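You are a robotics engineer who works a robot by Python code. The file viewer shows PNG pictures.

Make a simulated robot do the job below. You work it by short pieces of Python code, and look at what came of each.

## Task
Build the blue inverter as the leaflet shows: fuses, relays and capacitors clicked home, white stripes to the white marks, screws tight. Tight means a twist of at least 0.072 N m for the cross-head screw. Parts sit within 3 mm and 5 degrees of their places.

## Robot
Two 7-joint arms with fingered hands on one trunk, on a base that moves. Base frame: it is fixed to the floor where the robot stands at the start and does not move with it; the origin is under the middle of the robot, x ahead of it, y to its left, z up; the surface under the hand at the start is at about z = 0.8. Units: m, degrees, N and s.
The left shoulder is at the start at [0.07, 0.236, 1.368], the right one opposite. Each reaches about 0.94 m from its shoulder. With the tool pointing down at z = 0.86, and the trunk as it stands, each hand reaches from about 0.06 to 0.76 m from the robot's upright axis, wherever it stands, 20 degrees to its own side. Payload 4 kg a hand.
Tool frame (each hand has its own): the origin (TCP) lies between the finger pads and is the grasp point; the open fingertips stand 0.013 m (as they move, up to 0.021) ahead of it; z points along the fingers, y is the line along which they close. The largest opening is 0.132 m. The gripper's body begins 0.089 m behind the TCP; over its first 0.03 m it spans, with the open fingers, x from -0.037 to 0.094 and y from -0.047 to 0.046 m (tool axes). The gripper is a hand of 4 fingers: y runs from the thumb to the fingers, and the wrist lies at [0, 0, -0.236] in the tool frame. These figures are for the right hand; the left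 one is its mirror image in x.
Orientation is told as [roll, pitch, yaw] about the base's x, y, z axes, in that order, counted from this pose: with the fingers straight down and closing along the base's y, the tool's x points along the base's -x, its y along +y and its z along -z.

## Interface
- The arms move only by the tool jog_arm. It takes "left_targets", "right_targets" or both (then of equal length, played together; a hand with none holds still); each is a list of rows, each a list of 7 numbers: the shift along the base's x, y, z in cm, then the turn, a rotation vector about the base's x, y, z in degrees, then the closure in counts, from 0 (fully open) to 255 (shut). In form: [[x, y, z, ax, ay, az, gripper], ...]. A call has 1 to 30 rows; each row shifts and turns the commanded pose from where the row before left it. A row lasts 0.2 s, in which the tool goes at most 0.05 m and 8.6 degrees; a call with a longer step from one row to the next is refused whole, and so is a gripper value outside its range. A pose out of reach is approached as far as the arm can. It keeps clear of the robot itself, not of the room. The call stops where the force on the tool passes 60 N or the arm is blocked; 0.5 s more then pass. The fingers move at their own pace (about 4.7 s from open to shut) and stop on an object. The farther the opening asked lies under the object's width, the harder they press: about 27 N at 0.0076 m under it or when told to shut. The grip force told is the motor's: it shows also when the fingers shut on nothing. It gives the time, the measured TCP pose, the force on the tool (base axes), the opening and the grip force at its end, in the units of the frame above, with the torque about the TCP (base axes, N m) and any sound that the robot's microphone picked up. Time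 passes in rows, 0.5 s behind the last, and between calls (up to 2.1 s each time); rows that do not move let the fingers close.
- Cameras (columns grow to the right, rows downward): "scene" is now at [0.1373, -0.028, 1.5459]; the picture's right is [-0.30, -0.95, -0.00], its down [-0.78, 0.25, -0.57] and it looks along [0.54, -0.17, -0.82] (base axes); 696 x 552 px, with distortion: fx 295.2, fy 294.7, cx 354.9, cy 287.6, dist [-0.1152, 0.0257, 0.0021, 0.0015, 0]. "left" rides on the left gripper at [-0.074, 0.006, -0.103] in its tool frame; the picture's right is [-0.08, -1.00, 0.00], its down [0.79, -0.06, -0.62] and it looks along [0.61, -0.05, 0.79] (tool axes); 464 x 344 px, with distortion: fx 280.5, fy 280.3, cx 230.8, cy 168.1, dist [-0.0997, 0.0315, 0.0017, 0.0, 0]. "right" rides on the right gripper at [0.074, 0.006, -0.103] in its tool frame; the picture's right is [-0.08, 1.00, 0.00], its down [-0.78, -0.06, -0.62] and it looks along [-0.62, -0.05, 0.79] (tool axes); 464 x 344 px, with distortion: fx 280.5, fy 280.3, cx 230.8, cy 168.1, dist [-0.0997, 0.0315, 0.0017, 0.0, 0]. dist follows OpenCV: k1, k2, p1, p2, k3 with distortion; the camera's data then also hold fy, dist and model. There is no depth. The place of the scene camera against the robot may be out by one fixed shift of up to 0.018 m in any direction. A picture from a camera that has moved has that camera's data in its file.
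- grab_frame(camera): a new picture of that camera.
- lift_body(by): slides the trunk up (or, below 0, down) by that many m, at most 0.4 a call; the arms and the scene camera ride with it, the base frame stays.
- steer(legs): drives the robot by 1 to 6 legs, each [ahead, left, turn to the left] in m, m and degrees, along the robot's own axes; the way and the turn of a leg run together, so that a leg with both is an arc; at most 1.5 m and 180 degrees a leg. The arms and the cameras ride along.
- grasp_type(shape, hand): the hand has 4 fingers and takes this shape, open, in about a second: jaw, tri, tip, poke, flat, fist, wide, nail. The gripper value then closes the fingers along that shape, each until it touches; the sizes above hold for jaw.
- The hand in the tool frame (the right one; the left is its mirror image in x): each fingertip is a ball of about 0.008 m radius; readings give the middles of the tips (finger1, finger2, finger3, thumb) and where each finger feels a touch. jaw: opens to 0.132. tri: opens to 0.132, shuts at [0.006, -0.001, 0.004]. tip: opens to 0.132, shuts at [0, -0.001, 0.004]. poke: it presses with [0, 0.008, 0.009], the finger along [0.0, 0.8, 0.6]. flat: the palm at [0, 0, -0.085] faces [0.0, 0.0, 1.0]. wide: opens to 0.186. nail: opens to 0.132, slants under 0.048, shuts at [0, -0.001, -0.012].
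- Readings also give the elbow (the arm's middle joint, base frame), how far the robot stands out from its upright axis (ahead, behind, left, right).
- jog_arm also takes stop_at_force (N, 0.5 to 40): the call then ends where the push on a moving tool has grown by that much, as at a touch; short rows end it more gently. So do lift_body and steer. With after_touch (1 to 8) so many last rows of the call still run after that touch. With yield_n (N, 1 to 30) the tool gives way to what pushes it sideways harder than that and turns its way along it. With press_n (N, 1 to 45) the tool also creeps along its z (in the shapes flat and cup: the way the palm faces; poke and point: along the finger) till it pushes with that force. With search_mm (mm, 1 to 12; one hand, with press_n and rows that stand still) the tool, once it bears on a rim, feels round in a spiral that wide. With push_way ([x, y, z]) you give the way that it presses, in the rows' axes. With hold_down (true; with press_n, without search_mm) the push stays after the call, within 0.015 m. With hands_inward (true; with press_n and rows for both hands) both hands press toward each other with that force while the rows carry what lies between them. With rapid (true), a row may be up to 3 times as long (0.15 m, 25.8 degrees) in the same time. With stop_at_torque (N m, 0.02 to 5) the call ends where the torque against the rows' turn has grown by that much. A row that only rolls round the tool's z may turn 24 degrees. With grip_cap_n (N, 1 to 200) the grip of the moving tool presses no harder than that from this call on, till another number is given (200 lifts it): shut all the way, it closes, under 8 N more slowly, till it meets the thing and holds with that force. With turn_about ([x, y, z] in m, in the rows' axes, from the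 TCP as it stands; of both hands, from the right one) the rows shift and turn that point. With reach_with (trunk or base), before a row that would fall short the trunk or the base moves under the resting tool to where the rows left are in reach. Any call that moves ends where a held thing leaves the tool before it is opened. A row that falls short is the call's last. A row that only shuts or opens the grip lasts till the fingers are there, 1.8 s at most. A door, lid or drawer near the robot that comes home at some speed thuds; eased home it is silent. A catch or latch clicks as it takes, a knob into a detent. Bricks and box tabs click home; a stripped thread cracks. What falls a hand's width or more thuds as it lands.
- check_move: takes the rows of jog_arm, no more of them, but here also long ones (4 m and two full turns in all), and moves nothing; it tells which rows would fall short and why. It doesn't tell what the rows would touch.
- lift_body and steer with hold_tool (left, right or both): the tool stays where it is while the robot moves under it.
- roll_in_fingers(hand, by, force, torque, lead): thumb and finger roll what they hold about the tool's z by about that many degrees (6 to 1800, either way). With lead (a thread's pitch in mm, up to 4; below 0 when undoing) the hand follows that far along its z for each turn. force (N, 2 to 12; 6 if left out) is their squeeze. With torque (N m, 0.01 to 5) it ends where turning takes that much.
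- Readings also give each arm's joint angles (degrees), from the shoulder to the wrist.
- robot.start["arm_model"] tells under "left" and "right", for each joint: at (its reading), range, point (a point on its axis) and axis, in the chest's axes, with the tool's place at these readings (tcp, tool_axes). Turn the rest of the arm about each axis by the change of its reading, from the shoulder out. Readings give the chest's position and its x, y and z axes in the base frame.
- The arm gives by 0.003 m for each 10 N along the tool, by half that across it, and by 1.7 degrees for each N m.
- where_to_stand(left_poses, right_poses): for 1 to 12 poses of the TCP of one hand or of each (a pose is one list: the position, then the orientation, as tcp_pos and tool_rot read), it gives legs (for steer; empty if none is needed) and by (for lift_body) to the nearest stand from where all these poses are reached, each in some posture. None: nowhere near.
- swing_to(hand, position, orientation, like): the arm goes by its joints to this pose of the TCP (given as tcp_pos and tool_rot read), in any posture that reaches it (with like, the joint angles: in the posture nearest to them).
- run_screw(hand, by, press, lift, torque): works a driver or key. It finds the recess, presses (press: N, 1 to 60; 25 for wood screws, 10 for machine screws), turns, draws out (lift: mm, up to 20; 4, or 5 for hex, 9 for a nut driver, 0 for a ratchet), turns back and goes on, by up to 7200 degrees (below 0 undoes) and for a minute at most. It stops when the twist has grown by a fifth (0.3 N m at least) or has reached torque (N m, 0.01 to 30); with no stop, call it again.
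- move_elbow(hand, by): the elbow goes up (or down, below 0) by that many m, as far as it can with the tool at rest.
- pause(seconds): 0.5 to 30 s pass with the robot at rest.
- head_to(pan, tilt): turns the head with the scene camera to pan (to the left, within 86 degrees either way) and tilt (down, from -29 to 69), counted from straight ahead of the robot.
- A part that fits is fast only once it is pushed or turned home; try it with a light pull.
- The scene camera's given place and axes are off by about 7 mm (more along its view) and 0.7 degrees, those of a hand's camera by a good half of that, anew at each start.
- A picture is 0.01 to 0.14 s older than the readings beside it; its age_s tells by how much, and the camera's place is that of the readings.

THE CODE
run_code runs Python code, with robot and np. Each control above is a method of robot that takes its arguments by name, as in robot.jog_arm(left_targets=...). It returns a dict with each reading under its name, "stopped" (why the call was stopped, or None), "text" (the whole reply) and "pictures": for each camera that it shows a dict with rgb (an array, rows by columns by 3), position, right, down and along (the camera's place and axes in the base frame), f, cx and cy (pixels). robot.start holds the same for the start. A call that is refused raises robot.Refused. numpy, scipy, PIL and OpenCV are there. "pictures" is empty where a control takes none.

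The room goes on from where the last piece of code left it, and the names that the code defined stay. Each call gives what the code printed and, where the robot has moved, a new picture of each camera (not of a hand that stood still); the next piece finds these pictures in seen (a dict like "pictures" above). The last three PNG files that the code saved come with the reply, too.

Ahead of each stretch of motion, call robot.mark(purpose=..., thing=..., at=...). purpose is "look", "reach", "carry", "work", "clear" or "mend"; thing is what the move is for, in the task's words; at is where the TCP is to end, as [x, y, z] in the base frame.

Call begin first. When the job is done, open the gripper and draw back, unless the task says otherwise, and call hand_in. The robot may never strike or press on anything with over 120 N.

Request:
begin()

```text
The code runs in /workdir/runs/start0.
time: 0.0
left_tcp_pos: [0.4066, 0.0645, 1.1114]
left_tool_rot: [0.2, 0.1, 0.0]
left_force: [-0.3, 0.8, 0.4]
left_ft_torque: [-0.02, 0.0, 0.02]
left_opening: 0.1322
left_grip_force: 0.1
left_shape: jaw
left_fingertips: [[-0.0226, 0.0739, 0.0046], [0.0001, 0.0739, 0.005], [0.023, 0.0738, 0.0043], [0.0002, -0.0764, 0.0039]]
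left_joint angles: [124.2, 19.3, -117.0, 124.4, -60.1, 18.5, -77.6]
left_elbow: [0.3566, 0.3235, 1.547]
right_tcp_pos: [0.4167, -0.3947, 1.1243]
right_tool_rot: [0.0, 0.1, 0.0]
right_force: [0.2, 0.7, 0.3]
right_ft_torque: [0.06, -0.04, 0.02]
right_opening: 0.1322
right_grip_force: 0.1
right_shape: jaw
right_fingertips: [[0.0228, 0.0736, 0.0043], [0.0001, 0.0743, 0.004], [-0.023, 0.0743, 0.0048], [-0.0005, -0.0746, 0.0041]]
right_joint angles: [-19.3, 131.3, 7.2, 123.9, -53.7, 22.5, 51.4]
right_elbow: [0.1767, -0.4946, 1.5778]
trunk travel left (down, up): [-0.847, 0.093]
robot x, y, heading: [-0.0014, 0.0009, 0.0]
stands out: [0.506, 0.288, 0.397, 0.58]
chest position: [0.0046, -0.0014, 1.3675]
chest axes: [[1.0, 0.0, -0.003], [0.0, 1.0, 0.0011], [0.003, -0.0011, 1.0]]
head pan, tilt: [-17.6, 55.2]
at 0 s; pictures: scene, right, left
```

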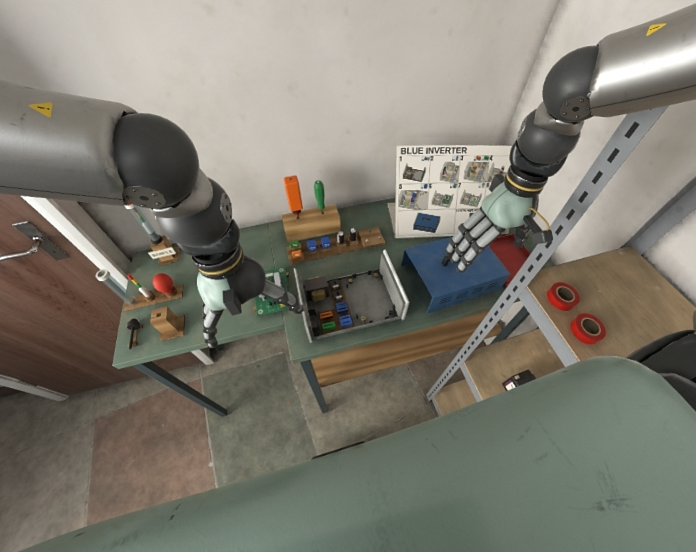

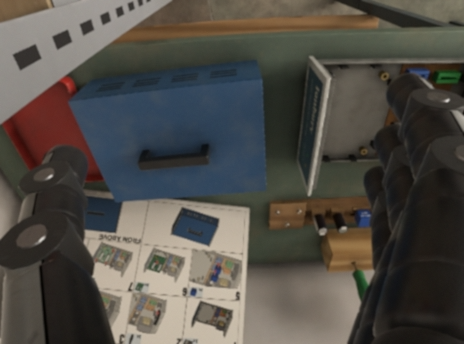

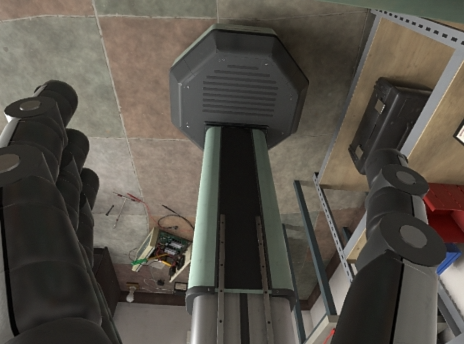

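```python
import cv2, os
from PIL import Image
print(robot.start.keys())
P=robot.start['pictures']
for k,v in P.items():
    print(k,{a:(b if a!='rgb' else b.shape) for a,b in v.items()})
print(robot.start['arm_model'])
def crop(rgb,x0,y0,x1,y1,s,name,rot=False):
    im=Image.fromarray(rgb[y0:y1,x0:x1]).resize((int((x1-x0)*s),int((y1-y0)*s)),Image.LANCZOS)
    if rot: im=im.rotate(180)
    im.save(name)
crop(P['scene']['rgb'],380,130,530,250,8,'a.png')
crop(P['scene']['rgb'],240,160,440,360,6,'b.png')
crop(P['right']['rgb'],0,0,464,344,3,'c.png',True)
print([m for m in dir(robot) if not m.startswith('_')])
```

```text
dict_keys(['stopped', 'text', 'time', 'left_tcp_pos', 'left_tool_rot', 'left_force', 'left_ft_torque', 'left_opening', 'left_grip_force', 'left_shape', 'left_fingertips', 'left_joint angles', 'left_elbow', 'right_tcp_pos', 'right_tool_rot', 'right_force', 'right_ft_torque', 'right_opening', 'right_grip_force', 'right_shape', 'right_fingertips', 'right_joint angles', 'right_elbow', 'trunk travel left (down, up)', 'robot x, y, heading', 'stands out', 'chest position', 'chest axes', 'head pan, tilt', 'pictures', 'arm_model'])
scene {'position': array([ 0.1373, -0.028 ,  1.5459]), 'right': array([-3.029e-01, -9.530e-01, -2.000e-04]), 'down': array([-0.7844,  0.2494, -0.5679]), 'along': array([ 0.5413, -0.1719, -0.8231]), 'f': 295.2, 'cx': 354.9, 'cy': 287.6, 'fy': 294.7, 'dist': array([-0.1152,  0.0257,  0.0021,  0.0015,  0.    ]), 'model': 'radial', 'age_s': 0.032, 'rgb': (552, 696, 3)}
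right {'position': array([ 0.3427, -0.3904,  1.2282]), 'right': array([0.0781, 0.9969, 0.0019]), 'down': array([ 0.7851, -0.0627,  0.6162]), 'along': array([ 0.6145, -0.0467, -0.7876]), 'f': 280.5, 'cx': 230.8, 'cy': 168.1, 'fy': 280.3, 'dist': array([-0.0997,  0.0315,  0.0017,  0.    ,  0.    ]), 'model': 'radial', 'age_s': 0.048, 'rgb': (344, 464, 3)}
left {'position': array([0.4794, 0.0694, 1.2139]), 'right': array([ 0.0781, -0.997 , -0.    ]), 'down': array([-0.7843, -0.0615,  0.6173]), 'along': array([-0.6154, -0.0482, -0.7868]), 'f': 280.5, 'cx': 230.8, 'cy': 168.1, 'fy': 280.3, 'dist': array([-0.0997,  0.0315,  0.0017,  0.    ,  0.    ]), 'model': 'radial', 'age_s': 0.025, 'rgb': (344, 464, 3)}
{'left': {'at': [124.25, 19.27, -116.99, 124.4, -60.07, 18.55, -77.62], 'range': [[-66.0, 170.0], [-23.0, 147.0], [-147.0, 147.0], [2.0, 144.0], [-84.0, 84.0], [-115.0, 115.0], [-172.0, 172.0]], 'point': [[0.0659, 0.1638, 0.0003], [0.0659, 0.2371, 0.0002], [0.1471, 0.2715, 0.0558], [0.3521, 0.3255, 0.1789], [0.3732, 0.0723, 0.0568], [0.398, 0.0669, -0.0175], [0.3983, 0.0668, -0.0725]], 'axis': [[0.0, -1.0, 0.0011], [-0.5653, 0.0009, 0.8249], [-0.7787, -0.3307, -0.5332], [0.3801, 0.4275, -0.8202], [-0.9245, 0.2025, -0.3229], [0.214, 0.9768, -0.0001], [-0.005, 0.0012, 1.0]], 'slides': [False, False, False, False, False, False, False], 'tcp': [0.3992, 0.0666, -0.2538], 'tool_axes': [[-1.0, -0.0004, -0.005], [-0.0004, 1.0, -0.0012], [0.005, -0.0012, -1.0]]}, 'right': {'at': [-19.26, 131.34, 7.19, 123.94, -53.67, 22.5, 51.37], 'range': [[-66.0, 170.0], [-23.0, 147.0], [-147.0, 147.0], [2.0, 144.0], [-84.0, 84.0], [-115.0, 115.0], [-172.0, 172.0]], 'point': [[0.0659, -0.1607, 0.0007], [0.0659, -0.234, 0.0007], [0.0884, -0.3121, 0.0659], [0.1714, -0.4919, 0.2105], [0.3852, -0.3735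, 0.07], [0.4091, -0.3924, -0.0023], [0.4093, -0.3924, -0.0573]], 'axis': [[0.0, -1.0, 0.0011], [-0.945, 0.0004, 0.3271], [0.2161, -0.7501, 0.625], [0.1254, 0.6562, 0.7441], [0.7199, -0.5763, 0.3869], [0.6243, 0.7812, 0.0022], [0.0049, -0.0012, -1.0]], 'slides': [False, False, False, False, False, False, False], 'tcp': [0.4102, -0.3926, -0.2387], 'tool_axes': [[-1.0, 0.0, -0.0049], [0.0, 1.0, -0.0012], [0.0049, -0.0012, -1.0]]}}
['Refused', 'start']
at 0 s; pictures: a.png, b.png, c.png
```

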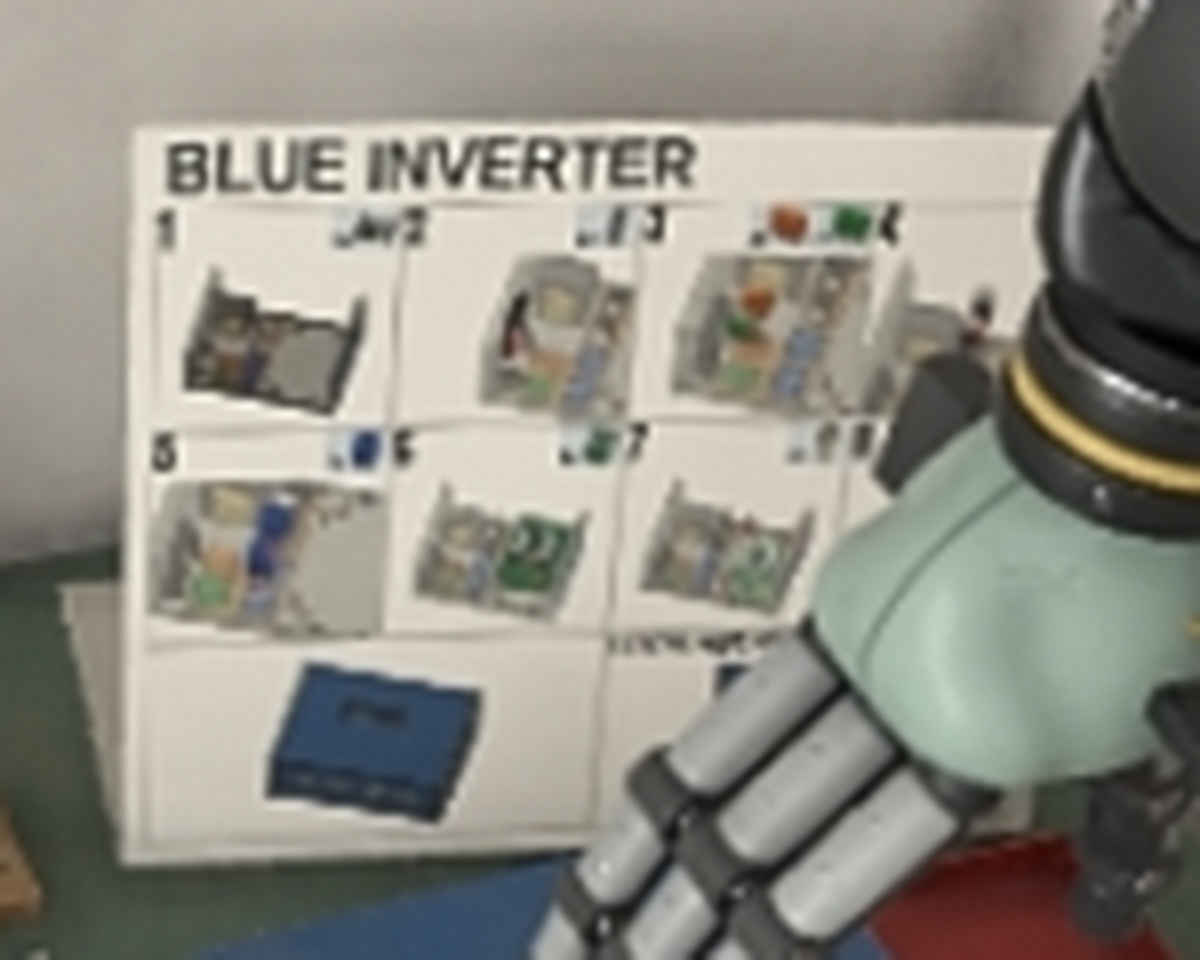

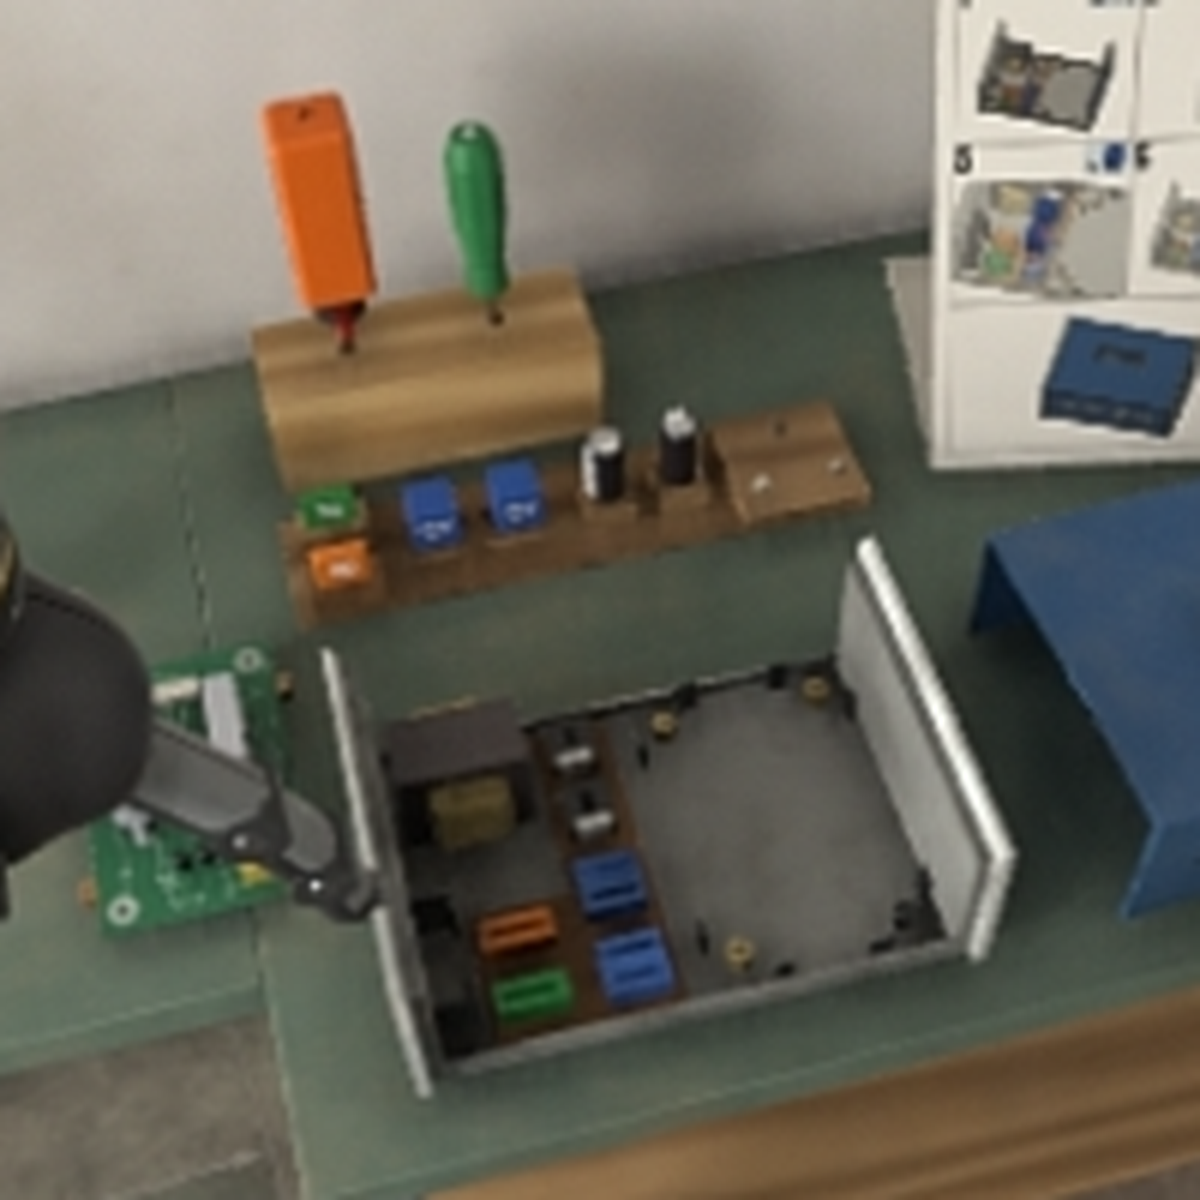

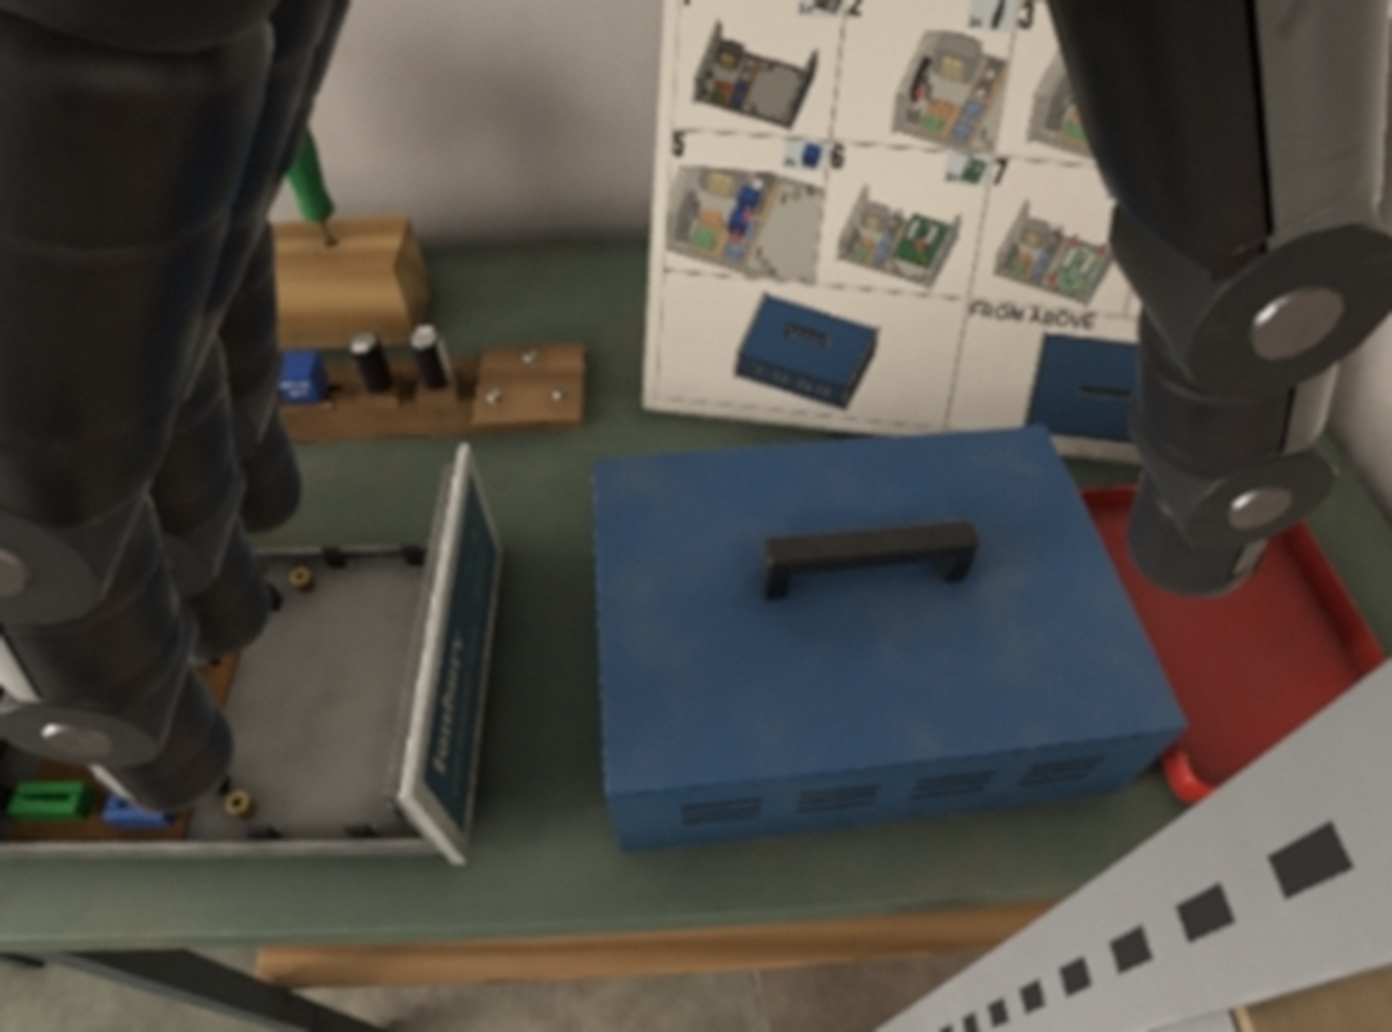

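```python
from scipy.spatial.transform import Rotation as Rot
np.set_printoptions(precision=4,suppress=True)
def K(p): return np.array([[p['f'],0,p['cx']],[0,p['fy'],p['cy']],[0,0,1.]])
def Rc(p): return np.array([p['right'],p['down'],p['along']],float)
def ray(p,u,v):
    x=cv2.undistortPointsIter(np.array([[[u,v]]],float),K(p),np.array(p['dist'],float),None,None,(3,100,1e-9))[0,0]
    d=Rc(p).T@np.array([x[0],x[1],1.]); return d/np.linalg.norm(d)
def onz(p,u,v,z):
    d=ray(p,u,v); o=np.array(p['position']); return o+d*(z-o[2])/d[2]
def proj(p,X):
    X=np.atleast_2d(np.array(X,float)); c=(X-np.array(p['position']))@Rc(p).T
    x=c[:,0]/c[:,2]; y=c[:,1]/c[:,2]; k1,k2,p1,p2,k3=p['dist']; r2=x*x+y*y
    f=1+k1*r2+k2*r2*r2+k3*r2**3
    xd=x*f+2*p1*x*y+p2*(r2+2*x*x); yd=y*f+p1*(r2+2*y*y)+2*p2*x*y
    return np.stack([p['f']*xd+p['cx'],p['fy']*yd+p['cy']],1)
def tri(obs):
    A=np.zeros((3,3));b=np.zeros(3);L=[]
    for p,u,v in obs:
        d=ray(p,u,v);o=np.array(p['position']);M=np.eye(3)-np.outer(d,d);A+=M;b+=M@o;L.append((M,o))
    X=np.linalg.solve(A,b); return X,[round(float(np.linalg.norm(M@(X-o))*1000),1) for M,o in L]
def grab(cam,n=6):
    fr=[robot.grab_frame(camera=cam)['pictures'][cam] for i in range(n)]
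    p=dict(fr[-1]); p['rgb']=np.mean([f['rgb'].astype(float) for f in fr],0).round().astype(np.uint8); return p
def view(p,x0,y0,x1,y1,s,name,gam=1.0,step=10,pts=None):
    rgb=p['rgb'] if isinstance(p,dict) else p
    im=cv2.resize(rgb[y0:y1,x0:x1],None,fx=s,fy=s,interpolation=cv2.INTER_CUBIC)
    im=(255*(im/255.)**gam).astype(np.uint8).copy()
    for x in range((x0+step-1)//step*step,x1,step):
        X=int((x-x0+.5)*s); cv2.line(im,(X,0),(X,8),(255,255,0),1); cv2.putText(im,str(x),(X-12,20),0,0.4,(255,255,0),1)
    for y in range((y0+step-1)//step*step,y1,step):
        Y=int((y-y0+.5)*s); cv2.line(im,(0,Y),(8,Y),(255,255,0),1); cv2.putText(im,str(y),(10,Y+4),0,0.4,(255,255,0),1)
    if pts is not None:
        for u,v in proj(p,pts):
            cv2.drawMarker(im,(int((u-x0+.5)*s),int((v-y0+.5)*s)),(255,0,255),cv2.MARKER_CROSS,9,1)
    Image.fromarray(im).save(name)
def ortho(p,xr,yr,z,res,name,gam=1.0,g=0.02,lines=True):
    # top view: up=+x, right=-y
    xs=np.arange(xr[1],xr[0],-res); ys=np.arange(yr[1],yr[0],-res)
    X,Y=np.meshgrid(xs,ys,indexing='ij'); uv=proj(p,np.stack([X.ravel(),Y.ravel(),np.full(X.size,z)],1)).astype(np.float32)
    im=cv2.remap(p['rgb'],uv[:,0].reshape(X.shape),uv[:,1].reshape(X.shape),cv2.INTER_CUBIC)
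    im=(255*(im/255.)**gam).astype(np.uint8).copy(); ov=im.copy()
    for x in np.arange(np.ceil(xr[0]/g)*g,xr[1],g):
        r=int(round((xr[1]-x)/res)); cv2.line(ov,(0,r),(im.shape[1] if lines else 10,r),(255,255,0),1); cv2.putText(im,'%.3f'%x,(2,r-2),0,0.4,(255,255,0),1);cv2.putText(ov,'%.3f'%x,(2,r-2),0,0.4,(255,255,0),1)
    for y in np.arange(np.ceil(yr[0]/g)*g,yr[1],g):
        c=int(round((yr[1]-y)/res)); cv2.line(ov,(c,0),(c,im.shape[0] if lines else 10),(255,255,0),1); cv2.putText(im,'%.3f'%y,(c+2,12),0,0.4,(255,255,0),1);cv2.putText(ov,'%.3f'%y,(c+2,12),0,0.4,(255,255,0),1)
    im=cv2.addWeighted(im,.75,ov,.25,0)
    Image.fromarray(im).save(name); return im
S0=grab('scene',8); R0=grab('right',8)
view(S0,90,190,310,380,5,'a.png',step=20)
ortho(S0,(0.35,1.0),(-0.75,0.6),0.8,0.001,'b.png',g=0.1)
view(S0,390,140,520,245,9,'c.png')
```

```text
at 0 s; pictures: a.png, b.png, c.png
```

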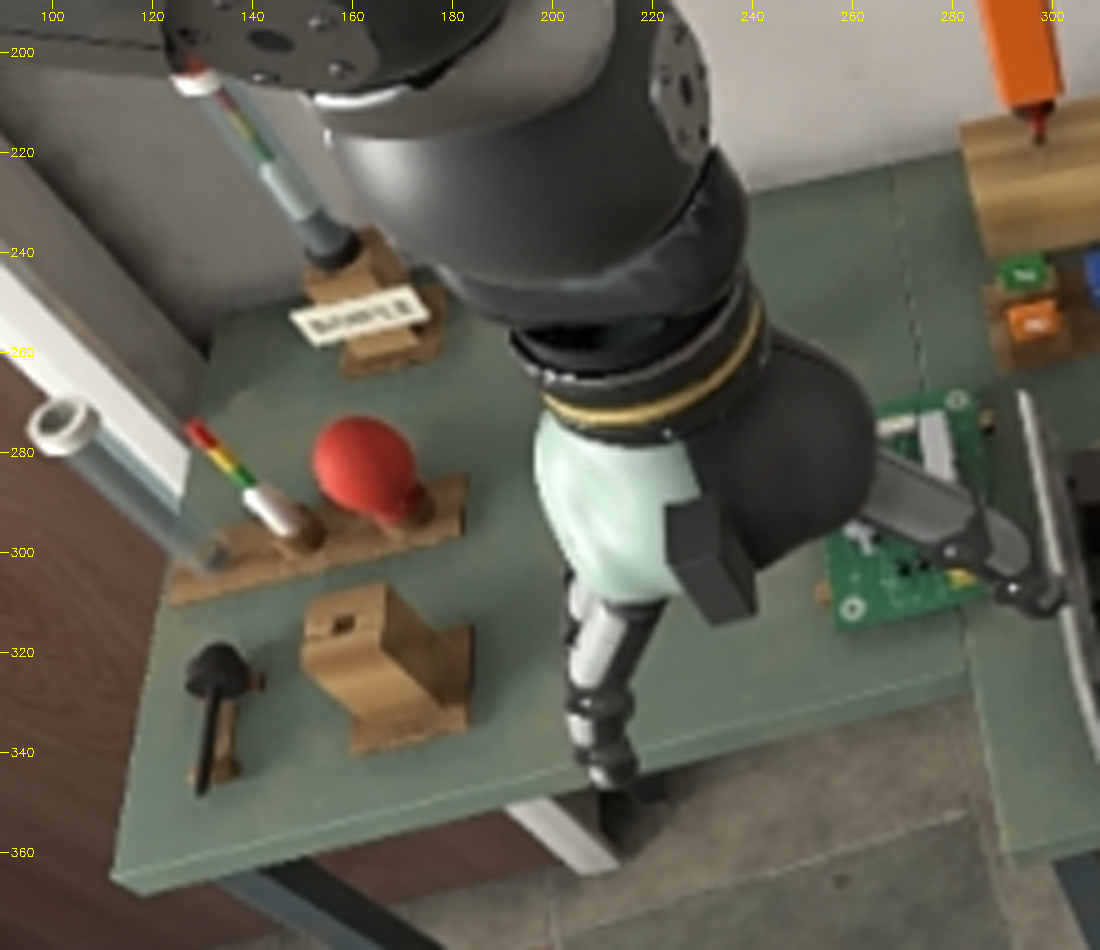

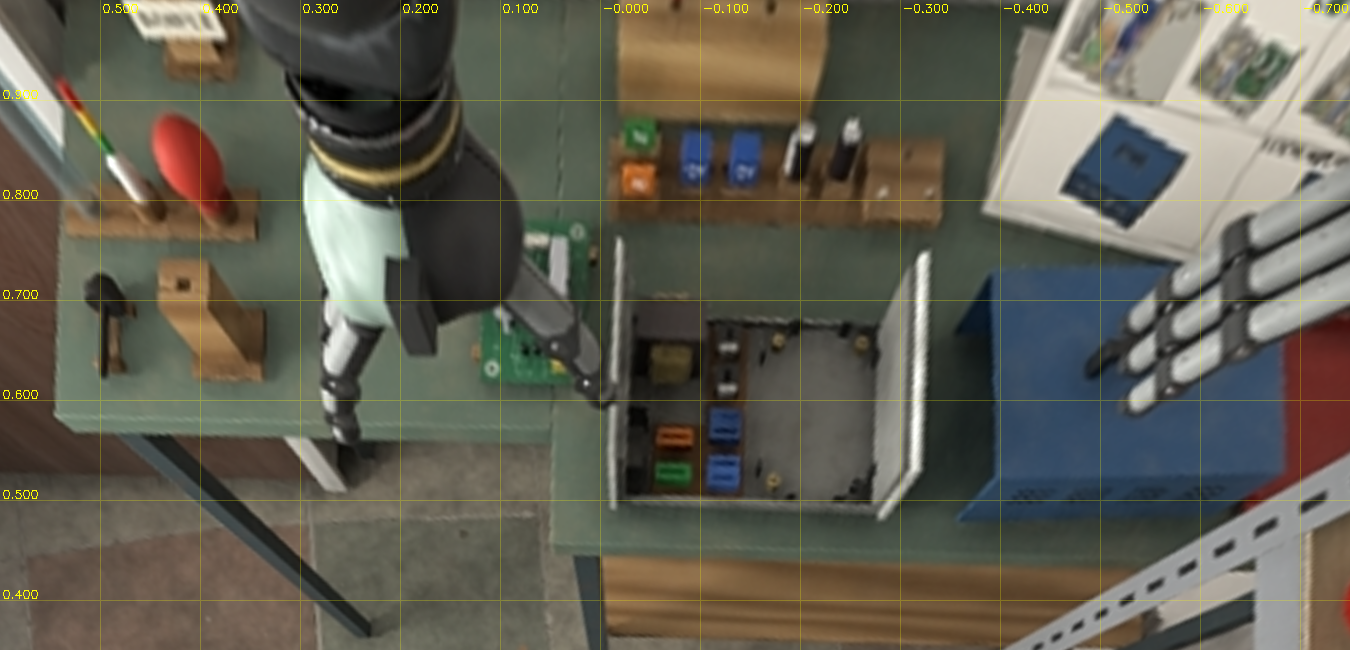

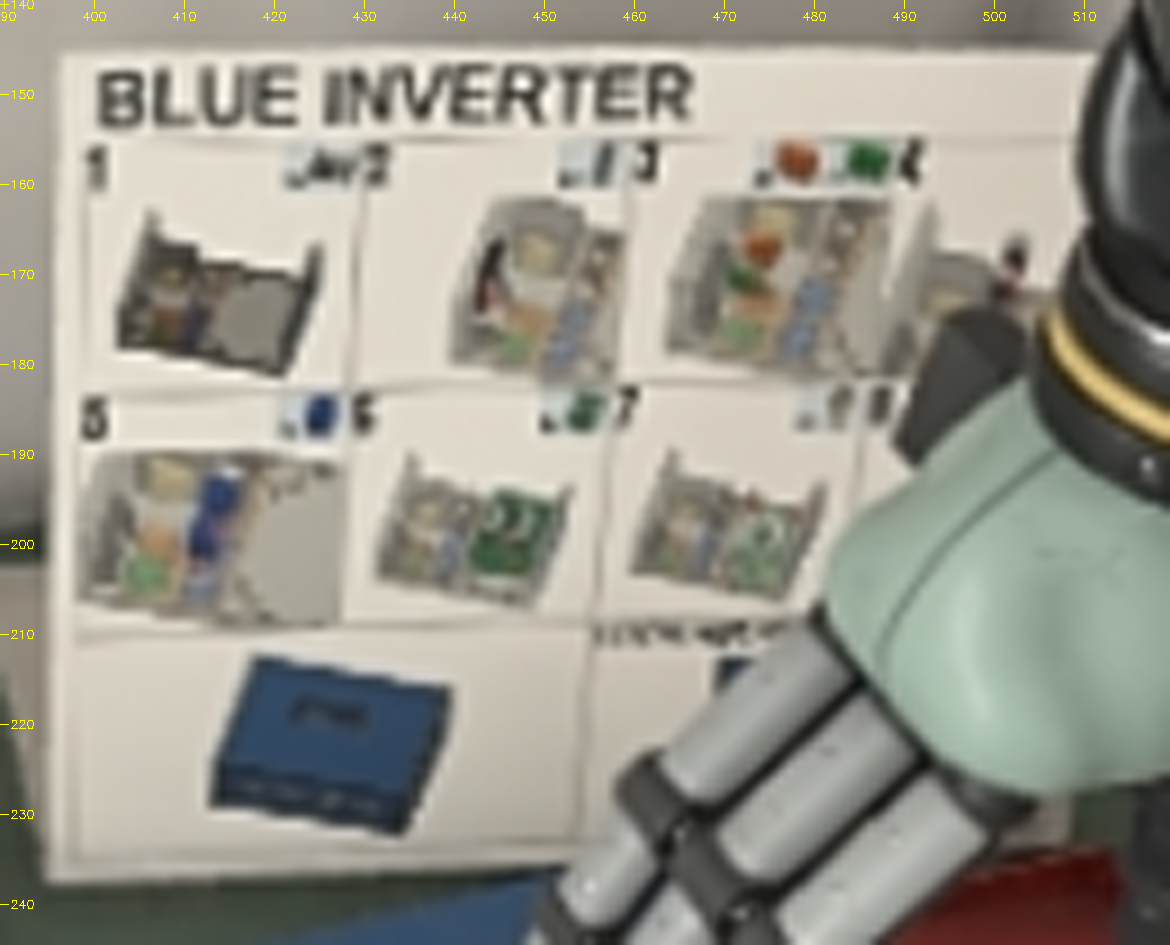

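```python
print('post foot',onz(S0,430,398,0))
for z in (0.8,1.0,1.2,1.4): print(z,proj(S0,[*onz(S0,430,398,0)[:2],z]),proj(R0,[*onz(S0,430,398,0)[:2],z]))
print('bench leg',onz(S0,325,411,0),onz(S0,224,413,0))
def r3(x,y): return (463-(x/3-0.33),343-(y/3-0.33))
def s6(x,y): return (240+x/6-0.42,160+y/6-0.42)
for n,a,b in [('leaf BL',s6(932,468),r3(645,408)),('panel top far',s6(868,540),r3(466,448)),('panel top near',s6(1008,858),r3(403,797)),('panel bottom near',s6(975,960),r3(460,862)),
 ('standoff far',s6(664,722),r3(301,577)),('standoff near',s6(739,950),r3(237,802)),('screw1',s6(761,484),r3(493,397)),('screw2',s6(838,467),r3(559,395)),('cap1',s6(605,440),r3(364,345)),('cap2',s6(679,420),r3(425,336)),
 ('cover far left top',s6(988,542),r3(595,462)),('cover near left top',s6(1158,828),r3(607,792)),('cover near left bot',s6(1122,916),r3(622,850)),('green hole',s6(496,318),r3(332,241)),('green socket',s6(533,992),r3(47,798)),
 ('5',(400,186),r3(678,146)),('7',(459,185),r3(1000,170)),('6',(430,185.5),r3(837,157)),('3',(461.5,157.5),r3(1025,12))]:
    print(n,*tri([(S0,*a),(R0,*b)]))
view(S0,280,240,420,350,9,'a.png',gam=0.6)
view(S0,380,80,696,440,3,'b.png',gam=0.8,step=20)
```

```text
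post foot [ 0.3794 -0.5094  0.    ]
0.8 [[489.2544 327.2522]] [[145.1803   1.2806]]
1.0 [[520.809 287.845]] [[81.4894 34.3463]]
1.2 [[569.1828 225.1086]] [[-668.1782  317.0421]]
1.4 [[654.4713 113.0064]] [[ 524.4998 -191.8146]]
bench leg [0.4825 0.0203 0.    ] [0.6175 0.5196 0.    ]
leaf BL [ 0.7965 -0.386   0.7915] [0.4, 0.4]
panel top far [ 0.6688 -0.2878  0.894 ] [1.0, 1.0]
panel top near [ 0.4738 -0.2789  0.8977] [3.2, 3.2]
panel bottom near [ 0.4762 -0.2791  0.8006] [4.0, 4.0]
standoff far [ 0.6425 -0.1741  0.8214] [2.2, 2.2]
standoff near [ 0.5045 -0.1689  0.8232] [3.4, 3.4]
screw1 [ 0.7945 -0.2778  0.8135] [0.2, 0.2]
screw2 [ 0.7955 -0.325   0.8112] [0.2, 0.2]
cap1 [ 0.8149 -0.1932  0.8529] [1.0, 1.0]
cap2 [ 0.8168 -0.2363  0.8547] [0.2, 0.2]
cover far left top [ 0.6712 -0.3563  0.8706] [1.2, 1.2]
cover near left top [ 0.48   -0.36    0.8737] [3.6, 3.6]
cover near left bot [ 0.4793 -0.36    0.794 ] [4.3, 4.3]
green hole [ 0.9112 -0.1573  0.8736] [1.5, 1.5]
green socket [ 0.5085 -0.0719  0.8302] [3.4, 3.4]
5 [ 0.872  -0.4175  0.9529] [2.1, 2.1]
7 [ 0.828  -0.6189  0.9509] [5.6, 5.6]
6 [ 0.8503 -0.5182  0.9514] [3.8, 3.8]
3 [ 0.857  -0.6201  1.0367] [5.8, 5.8]
at 0 s; pictures: a.png, b.png
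```

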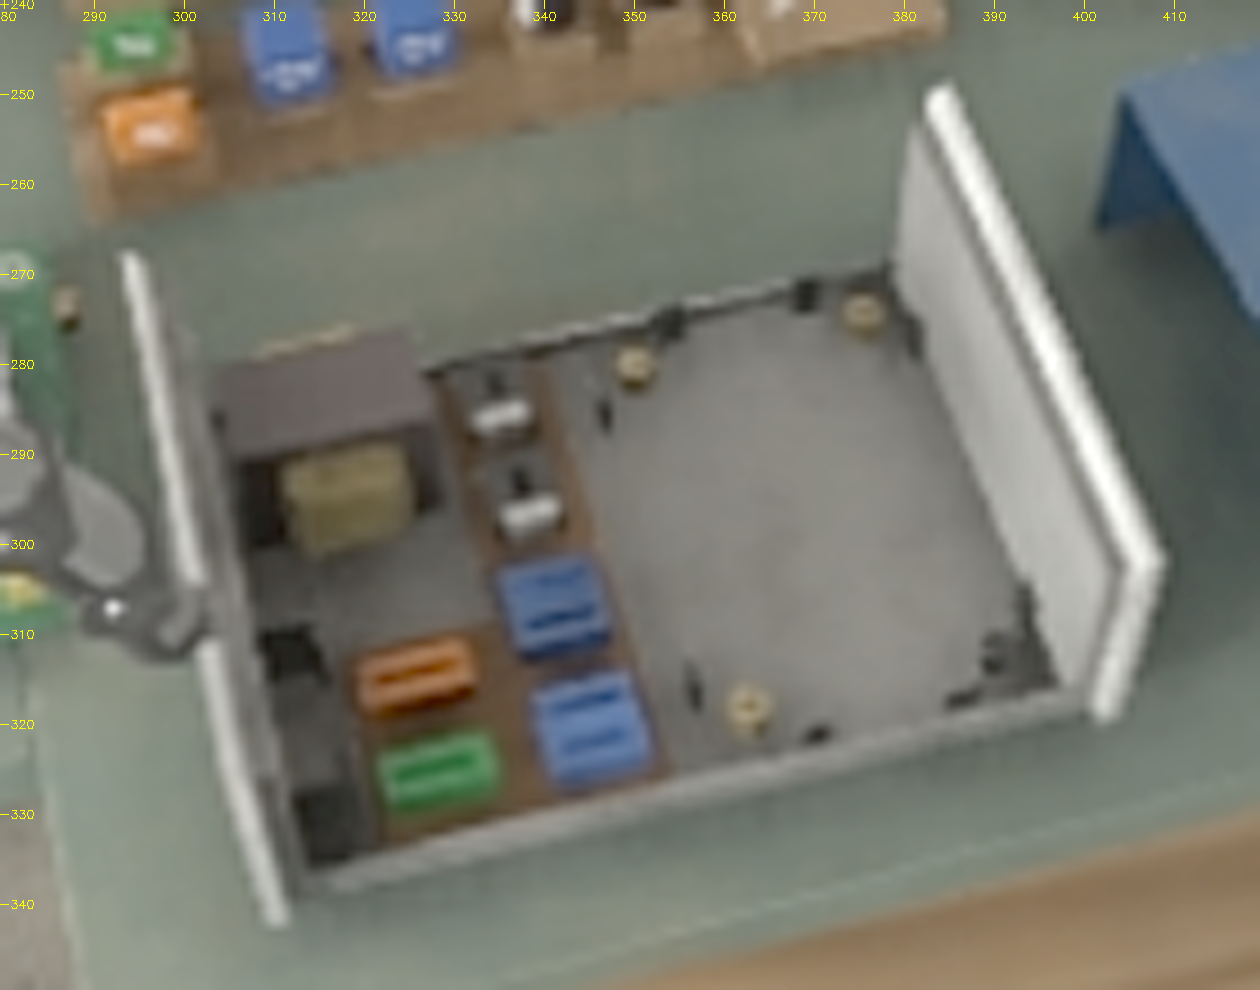

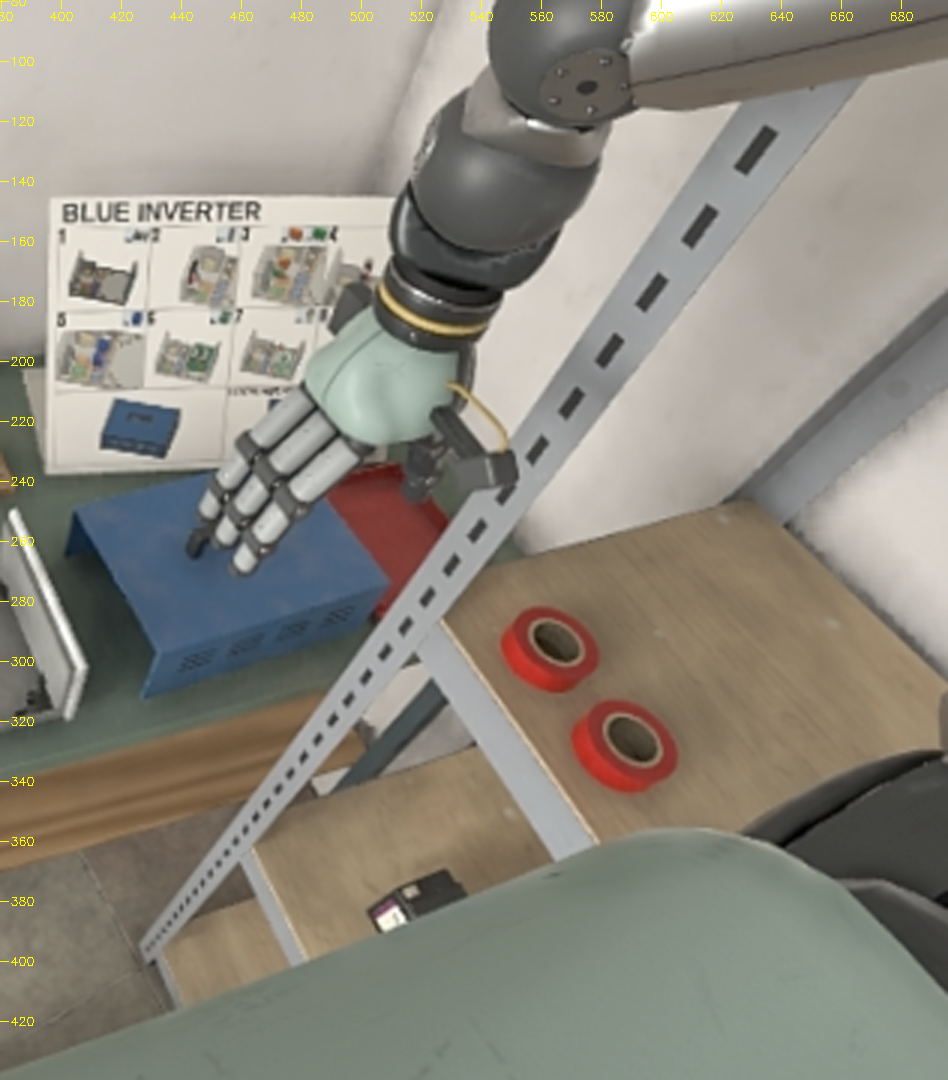

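```python
robot.mark(purpose="look",thing="shelf beside the right arm",at=robot.start['right_tcp_pos'])
r=robot.head_to(pan=-65,tilt=25); print(r['text'])
S1=grab('scene',4)
view(S1,0,0,696,552,2,'a.png',step=50,pts=[[0.379,-0.509,z] for z in (1.0,1.2,1.4,1.5,1.6,1.7,1.8)])
c=robot.check_move(right_targets=[[20,5,-5,0,-25,0,0]]); print(c)
print(robot.where_to_stand(right_poses=[[0.91,-0.07,1.08,0,0,0],[0.82,-0.03,0.83,0,0,0],[0.8,-0.32,1.0,0,0,0],[0.575,-0.485,0.9,0,0,90],[0.5,-0.07,0.84,0,0,0],[0.68,0.06,0.83,0,0,0]]))
```

```text
time: 1.6
left_tcp_pos: [0.4067, 0.0645, 1.1115]
left_tool_rot: [0.2, 0.1, 0.0]
left_force: [-0.5, -0.9, 0.2]
left_ft_torque: [-0.01, -0.05, -0.01]
left_opening: 0.1322
left_grip_force: 0.1
left_shape: jaw
left_fingertips: [[-0.0226, 0.0739, 0.0046], [0.0001, 0.0739, 0.005], [0.023, 0.0738, 0.0043], [0.0002, -0.0764, 0.0039]]
left_joint angles: [124.3, 19.2, -117.0, 124.3, -60.1, 18.7, -77.7]
left_elbow: [0.3566, 0.3235, 1.547]
right_tcp_pos: [0.4168, -0.395, 1.1241]
right_tool_rot: [0.0, 0.1, 0.0]
right_force: [0.3, -0.5, 0.2]
right_ft_torque: [0.01, -0.02, -0.01]
right_opening: 0.1322
right_grip_force: 0.1
right_shape: jaw
right_fingertips: [[0.0228, 0.0736, 0.0043], [0.0001, 0.0743, 0.004], [-0.023, 0.0743, 0.0048], [-0.0005, -0.0746, 0.0041]]
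right_joint angles: [-19.3, 131.3, 7.2, 123.8, -53.7, 22.6, 51.3]
right_elbow: [0.1767, -0.4946, 1.5778]
trunk travel left (down, up): [-0.847, 0.093]
robot x, y, heading: [-0.0014, 0.0009, 0.0]
stands out: [0.506, 0.288, 0.396, 0.58]
chest position: [0.0046, -0.0015, 1.3675]
chest axes: [[1.0, 0.0, -0.003], [0.0, 1.0, 0.0012], [0.003, -0.0012, 1.0]]
head pan, tilt: [-65.0, 25.0]
{'stopped': None, 'text': 'every row is in reach\nright fingertips at the last pose, as now bent (base frame): [[0.597, -0.27, 1.062], [0.618, -0.27, 1.072], [0.639, -0.27, 1.082], [0.617, -0.419, 1.073]]', 'every row is in reach': '', 'right fingertips at the last pose, as now bent (base frame)': [[0.597, -0.27, 1.062], [0.618, -0.27, 1.072], [0.639, -0.27, 1.082], [0.617, -0.419, 1.073]], 'pictures': {}}
{'stopped': None, 'text': 'legs: [[0.15, 0.075, 0.0], [0.0, 0.0, 30.0]]\nby: 0.0', 'legs': [[0.15, 0.075, 0.0], [0.0, 0.0, 30.0]], 'by': 0.0, 'pictures': {}}
at 2 s; pictures: scene, a.png
```

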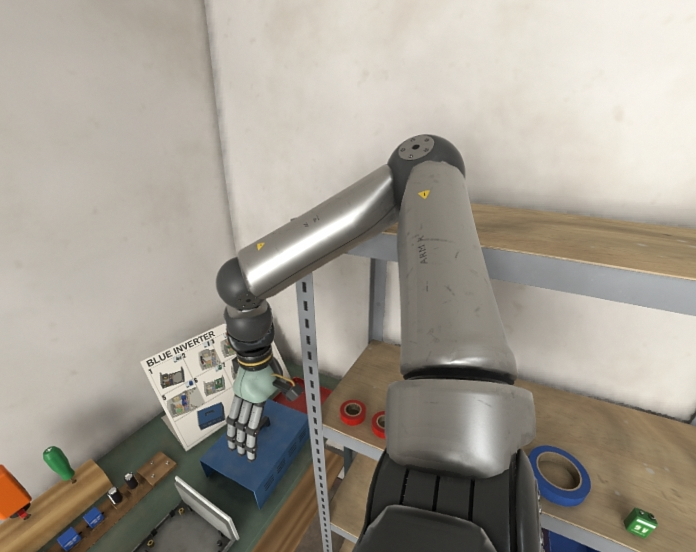

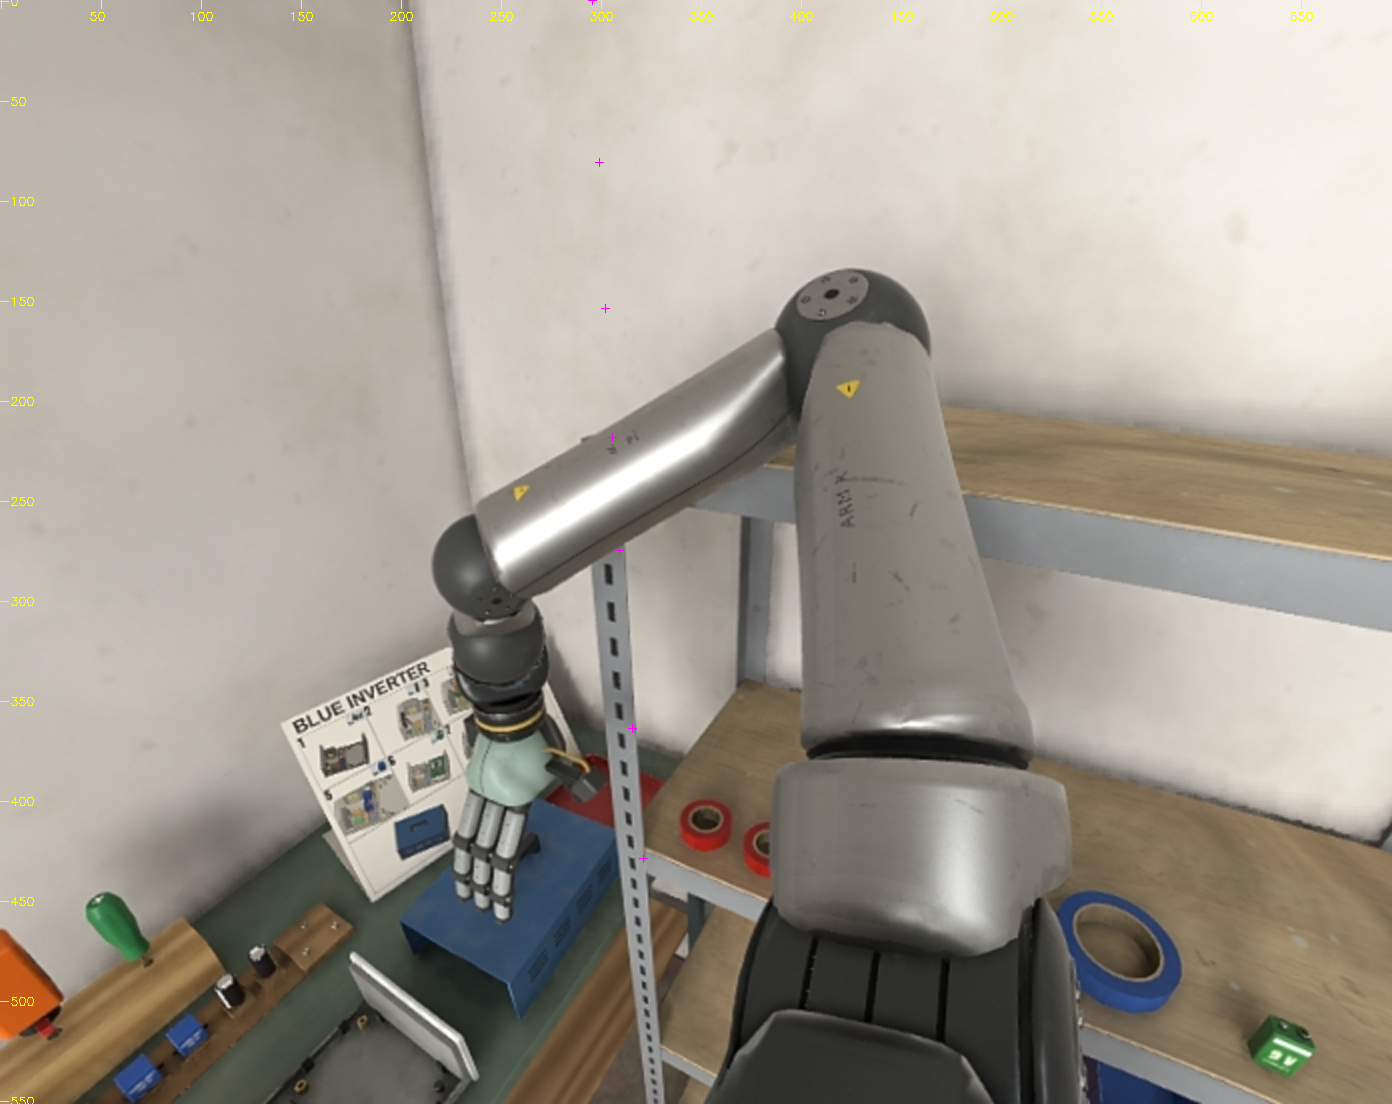

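```python
L0=robot.start['pictures']['left']
print('oct',[onz(L0,u,v,0.2)[:2].round(3) for u,v in [(213,24),(268,26),(308,78),(305,120),(170,67),(170,120)]])
print('wood',tri([(S0,318,386),(R0,*r3(258,978))]))
print('door/floor',[onz(S0,u,v,0)[:2].round(2) for u,v in [(0,400),(68,397),(110,365)]],[onz(L0,u,v,0)[:2].round(2) for u,v in [(108,248),(120,298)]])
from scipy.optimize import least_squares
AM=robot.start['arm_model']
T0=np.diag([-1.,1,-1])
def Rt(rpy): return Rot.from_euler('xyz',rpy,degrees=True).as_matrix()@T0
def rpy_of(R): return Rot.from_matrix(R@T0).as_euler('xyz',degrees=True)
def fk(hand,q):
    m=AM[hand];R=np.eye(3);t=np.zeros(3);pts=[]
    for i in range(7):
        p=np.array(m['point'][i]);a=np.array(m['axis'][i]);a=a/np.linalg.norm(a)
        pts.append(R@p+t)
        Ri=cv2.Rodrigues(a*np.radians(q[i]-m['at'][i]))[0]
        t=t+R@(p-Ri@p);R=R@Ri
    return R@np.array(m['tcp'])+t,R@np.array(m['tool_axes']).T,np.array(pts)
def iks(hand,pos,rpy,base,n=14,zc=1.3675,q0=None):
    Rb=Rot.from_euler('z',base[2],degrees=True).as_matrix();c=np.array([base[0],base[1],zc])+Rb@np.array([0.006,-0.002,0])
    p=Rb.T@(np.array(pos)-c);Rg=Rb.T@Rt(rpy);rg=np.array(AM[hand]['range']);out=[];rs=np.random.RandomState(0)
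    mid=rg.mean(1);hw=(rg[:,1]-rg[:,0])/2
    for k in range(n):
        qi=np.clip(np.array(AM[hand]['at'] if q0 is None else q0)+rs.randn(7)*(40 if k else 0),rg[:,0]+1,rg[:,1]-1)
        def f(q):
            a,R,_=fk(hand,q);return np.r_[(a-p)*100,cv2.Rodrigues(R@Rg.T)[0].ravel()*30,0.05*((q-mid)/hw)**4]
        s=least_squares(f,qi,bounds=(rg[:,0],rg[:,1]),max_nfev=60)
        if np.abs(s.fun[:6]).max()<0.1:
            out.append((float(np.min(hw-np.abs(s.x-mid))),s.x.round(0),(Rb@fk(hand,s.x)[2][3]+c).round(2)))
    out.sort(key=lambda a:-a[0]);return out
for base in [(0.11,0.10,15),(0.13,0.11,20)]:
    print(base)
    for n,pos,rpy in [('drv',(0.91,-0.07,1.0),(0,0,0)),('drv90',(0.91,-0.07,1.08),(0,0,90)),('fuse',(0.84,-0.035,0.825),(0,0,90)),('cap',(0.815,-0.236,0.84),(0,0,0)),('fsock',(0.508,-0.072,0.84),(0,0,90)),('fanhi',(0.535,-0.035,0.96),(0,0,90)),('scr',(0.505,-0.17,1.02),(0,0,0)),('cover',(0.575,-0.485,0.89),(0,0,90)),('coverhi',(0.575,-0.15,1.02),(0,0,90))]:
        o=iks('right',pos,rpy,base,n=3);print('  ',n,o[0] if o else None)
```

```text
oct [array([0.292, 0.114]), array([ 0.301, -0.07 ]), array([ 0.135, -0.246]), array([-0.04 , -0.275]), array([0.135, 0.264]), array([-0.084,  0.274])]
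wood (array([0.4992, 0.0106, 0.3805]), [0.9, 0.9])
door/floor [array([1.04, 1.79]), array([0.94, 1.4 ]), array([1.07, 1.17])] [array([-1.28,  0.83]), array([-2.05,  0.88])]
(0.11, 0.1, 15)
   drv None
   drv90 None
   fuse None
   cap None
   fsock None
   fanhi (3.1129197381169433, array([-62., 144.,  30., 130., -43.,  -7.,   4.]), array([ 0.55, -0.23,  1.48]))
   scr (3.394230878508921, array([-27., 116.,   4., 141., -56.,  -3.,  71.]), array([ 0.41, -0.39,  1.49]))
   cover (38.21904608545117, array([-28., 102., -25.,  84., -37.,  16., -73.]), array([ 0.38, -0.43,  1.41]))
   coverhi (15.039781474856056, array([-38., 128.,  11., 129., -47.,   5., -18.]), array([ 0.46, -0.33,  1.52]))
(0.13, 0.11, 20)
   drv None
   drv90 None
   fuse None
   cap (8.420181361542902, array([ 48.,  51., -48.,  44., -76., -21.,   0.]), array([ 0.54, -0.26,  1.23]))
   fsock None
   fanhi (6.811229382413984, array([-58., 137.,  22., 137., -42., -12.,   5.]), array([ 0.58, -0.22,  1.48]))
   scr None
   cover (43.79330622466736, array([  8., 103., -68.,  86., -32.,  17., -74.]), array([ 0.4 , -0.41,  1.42]))
   coverhi (9.250796319524824, array([-21., 114.,  -2., 135., -57.,  -0., -21.]), array([ 0.46, -0.36,  1.49]))
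at 2 s; pictures: none, as the robot has not moved
```

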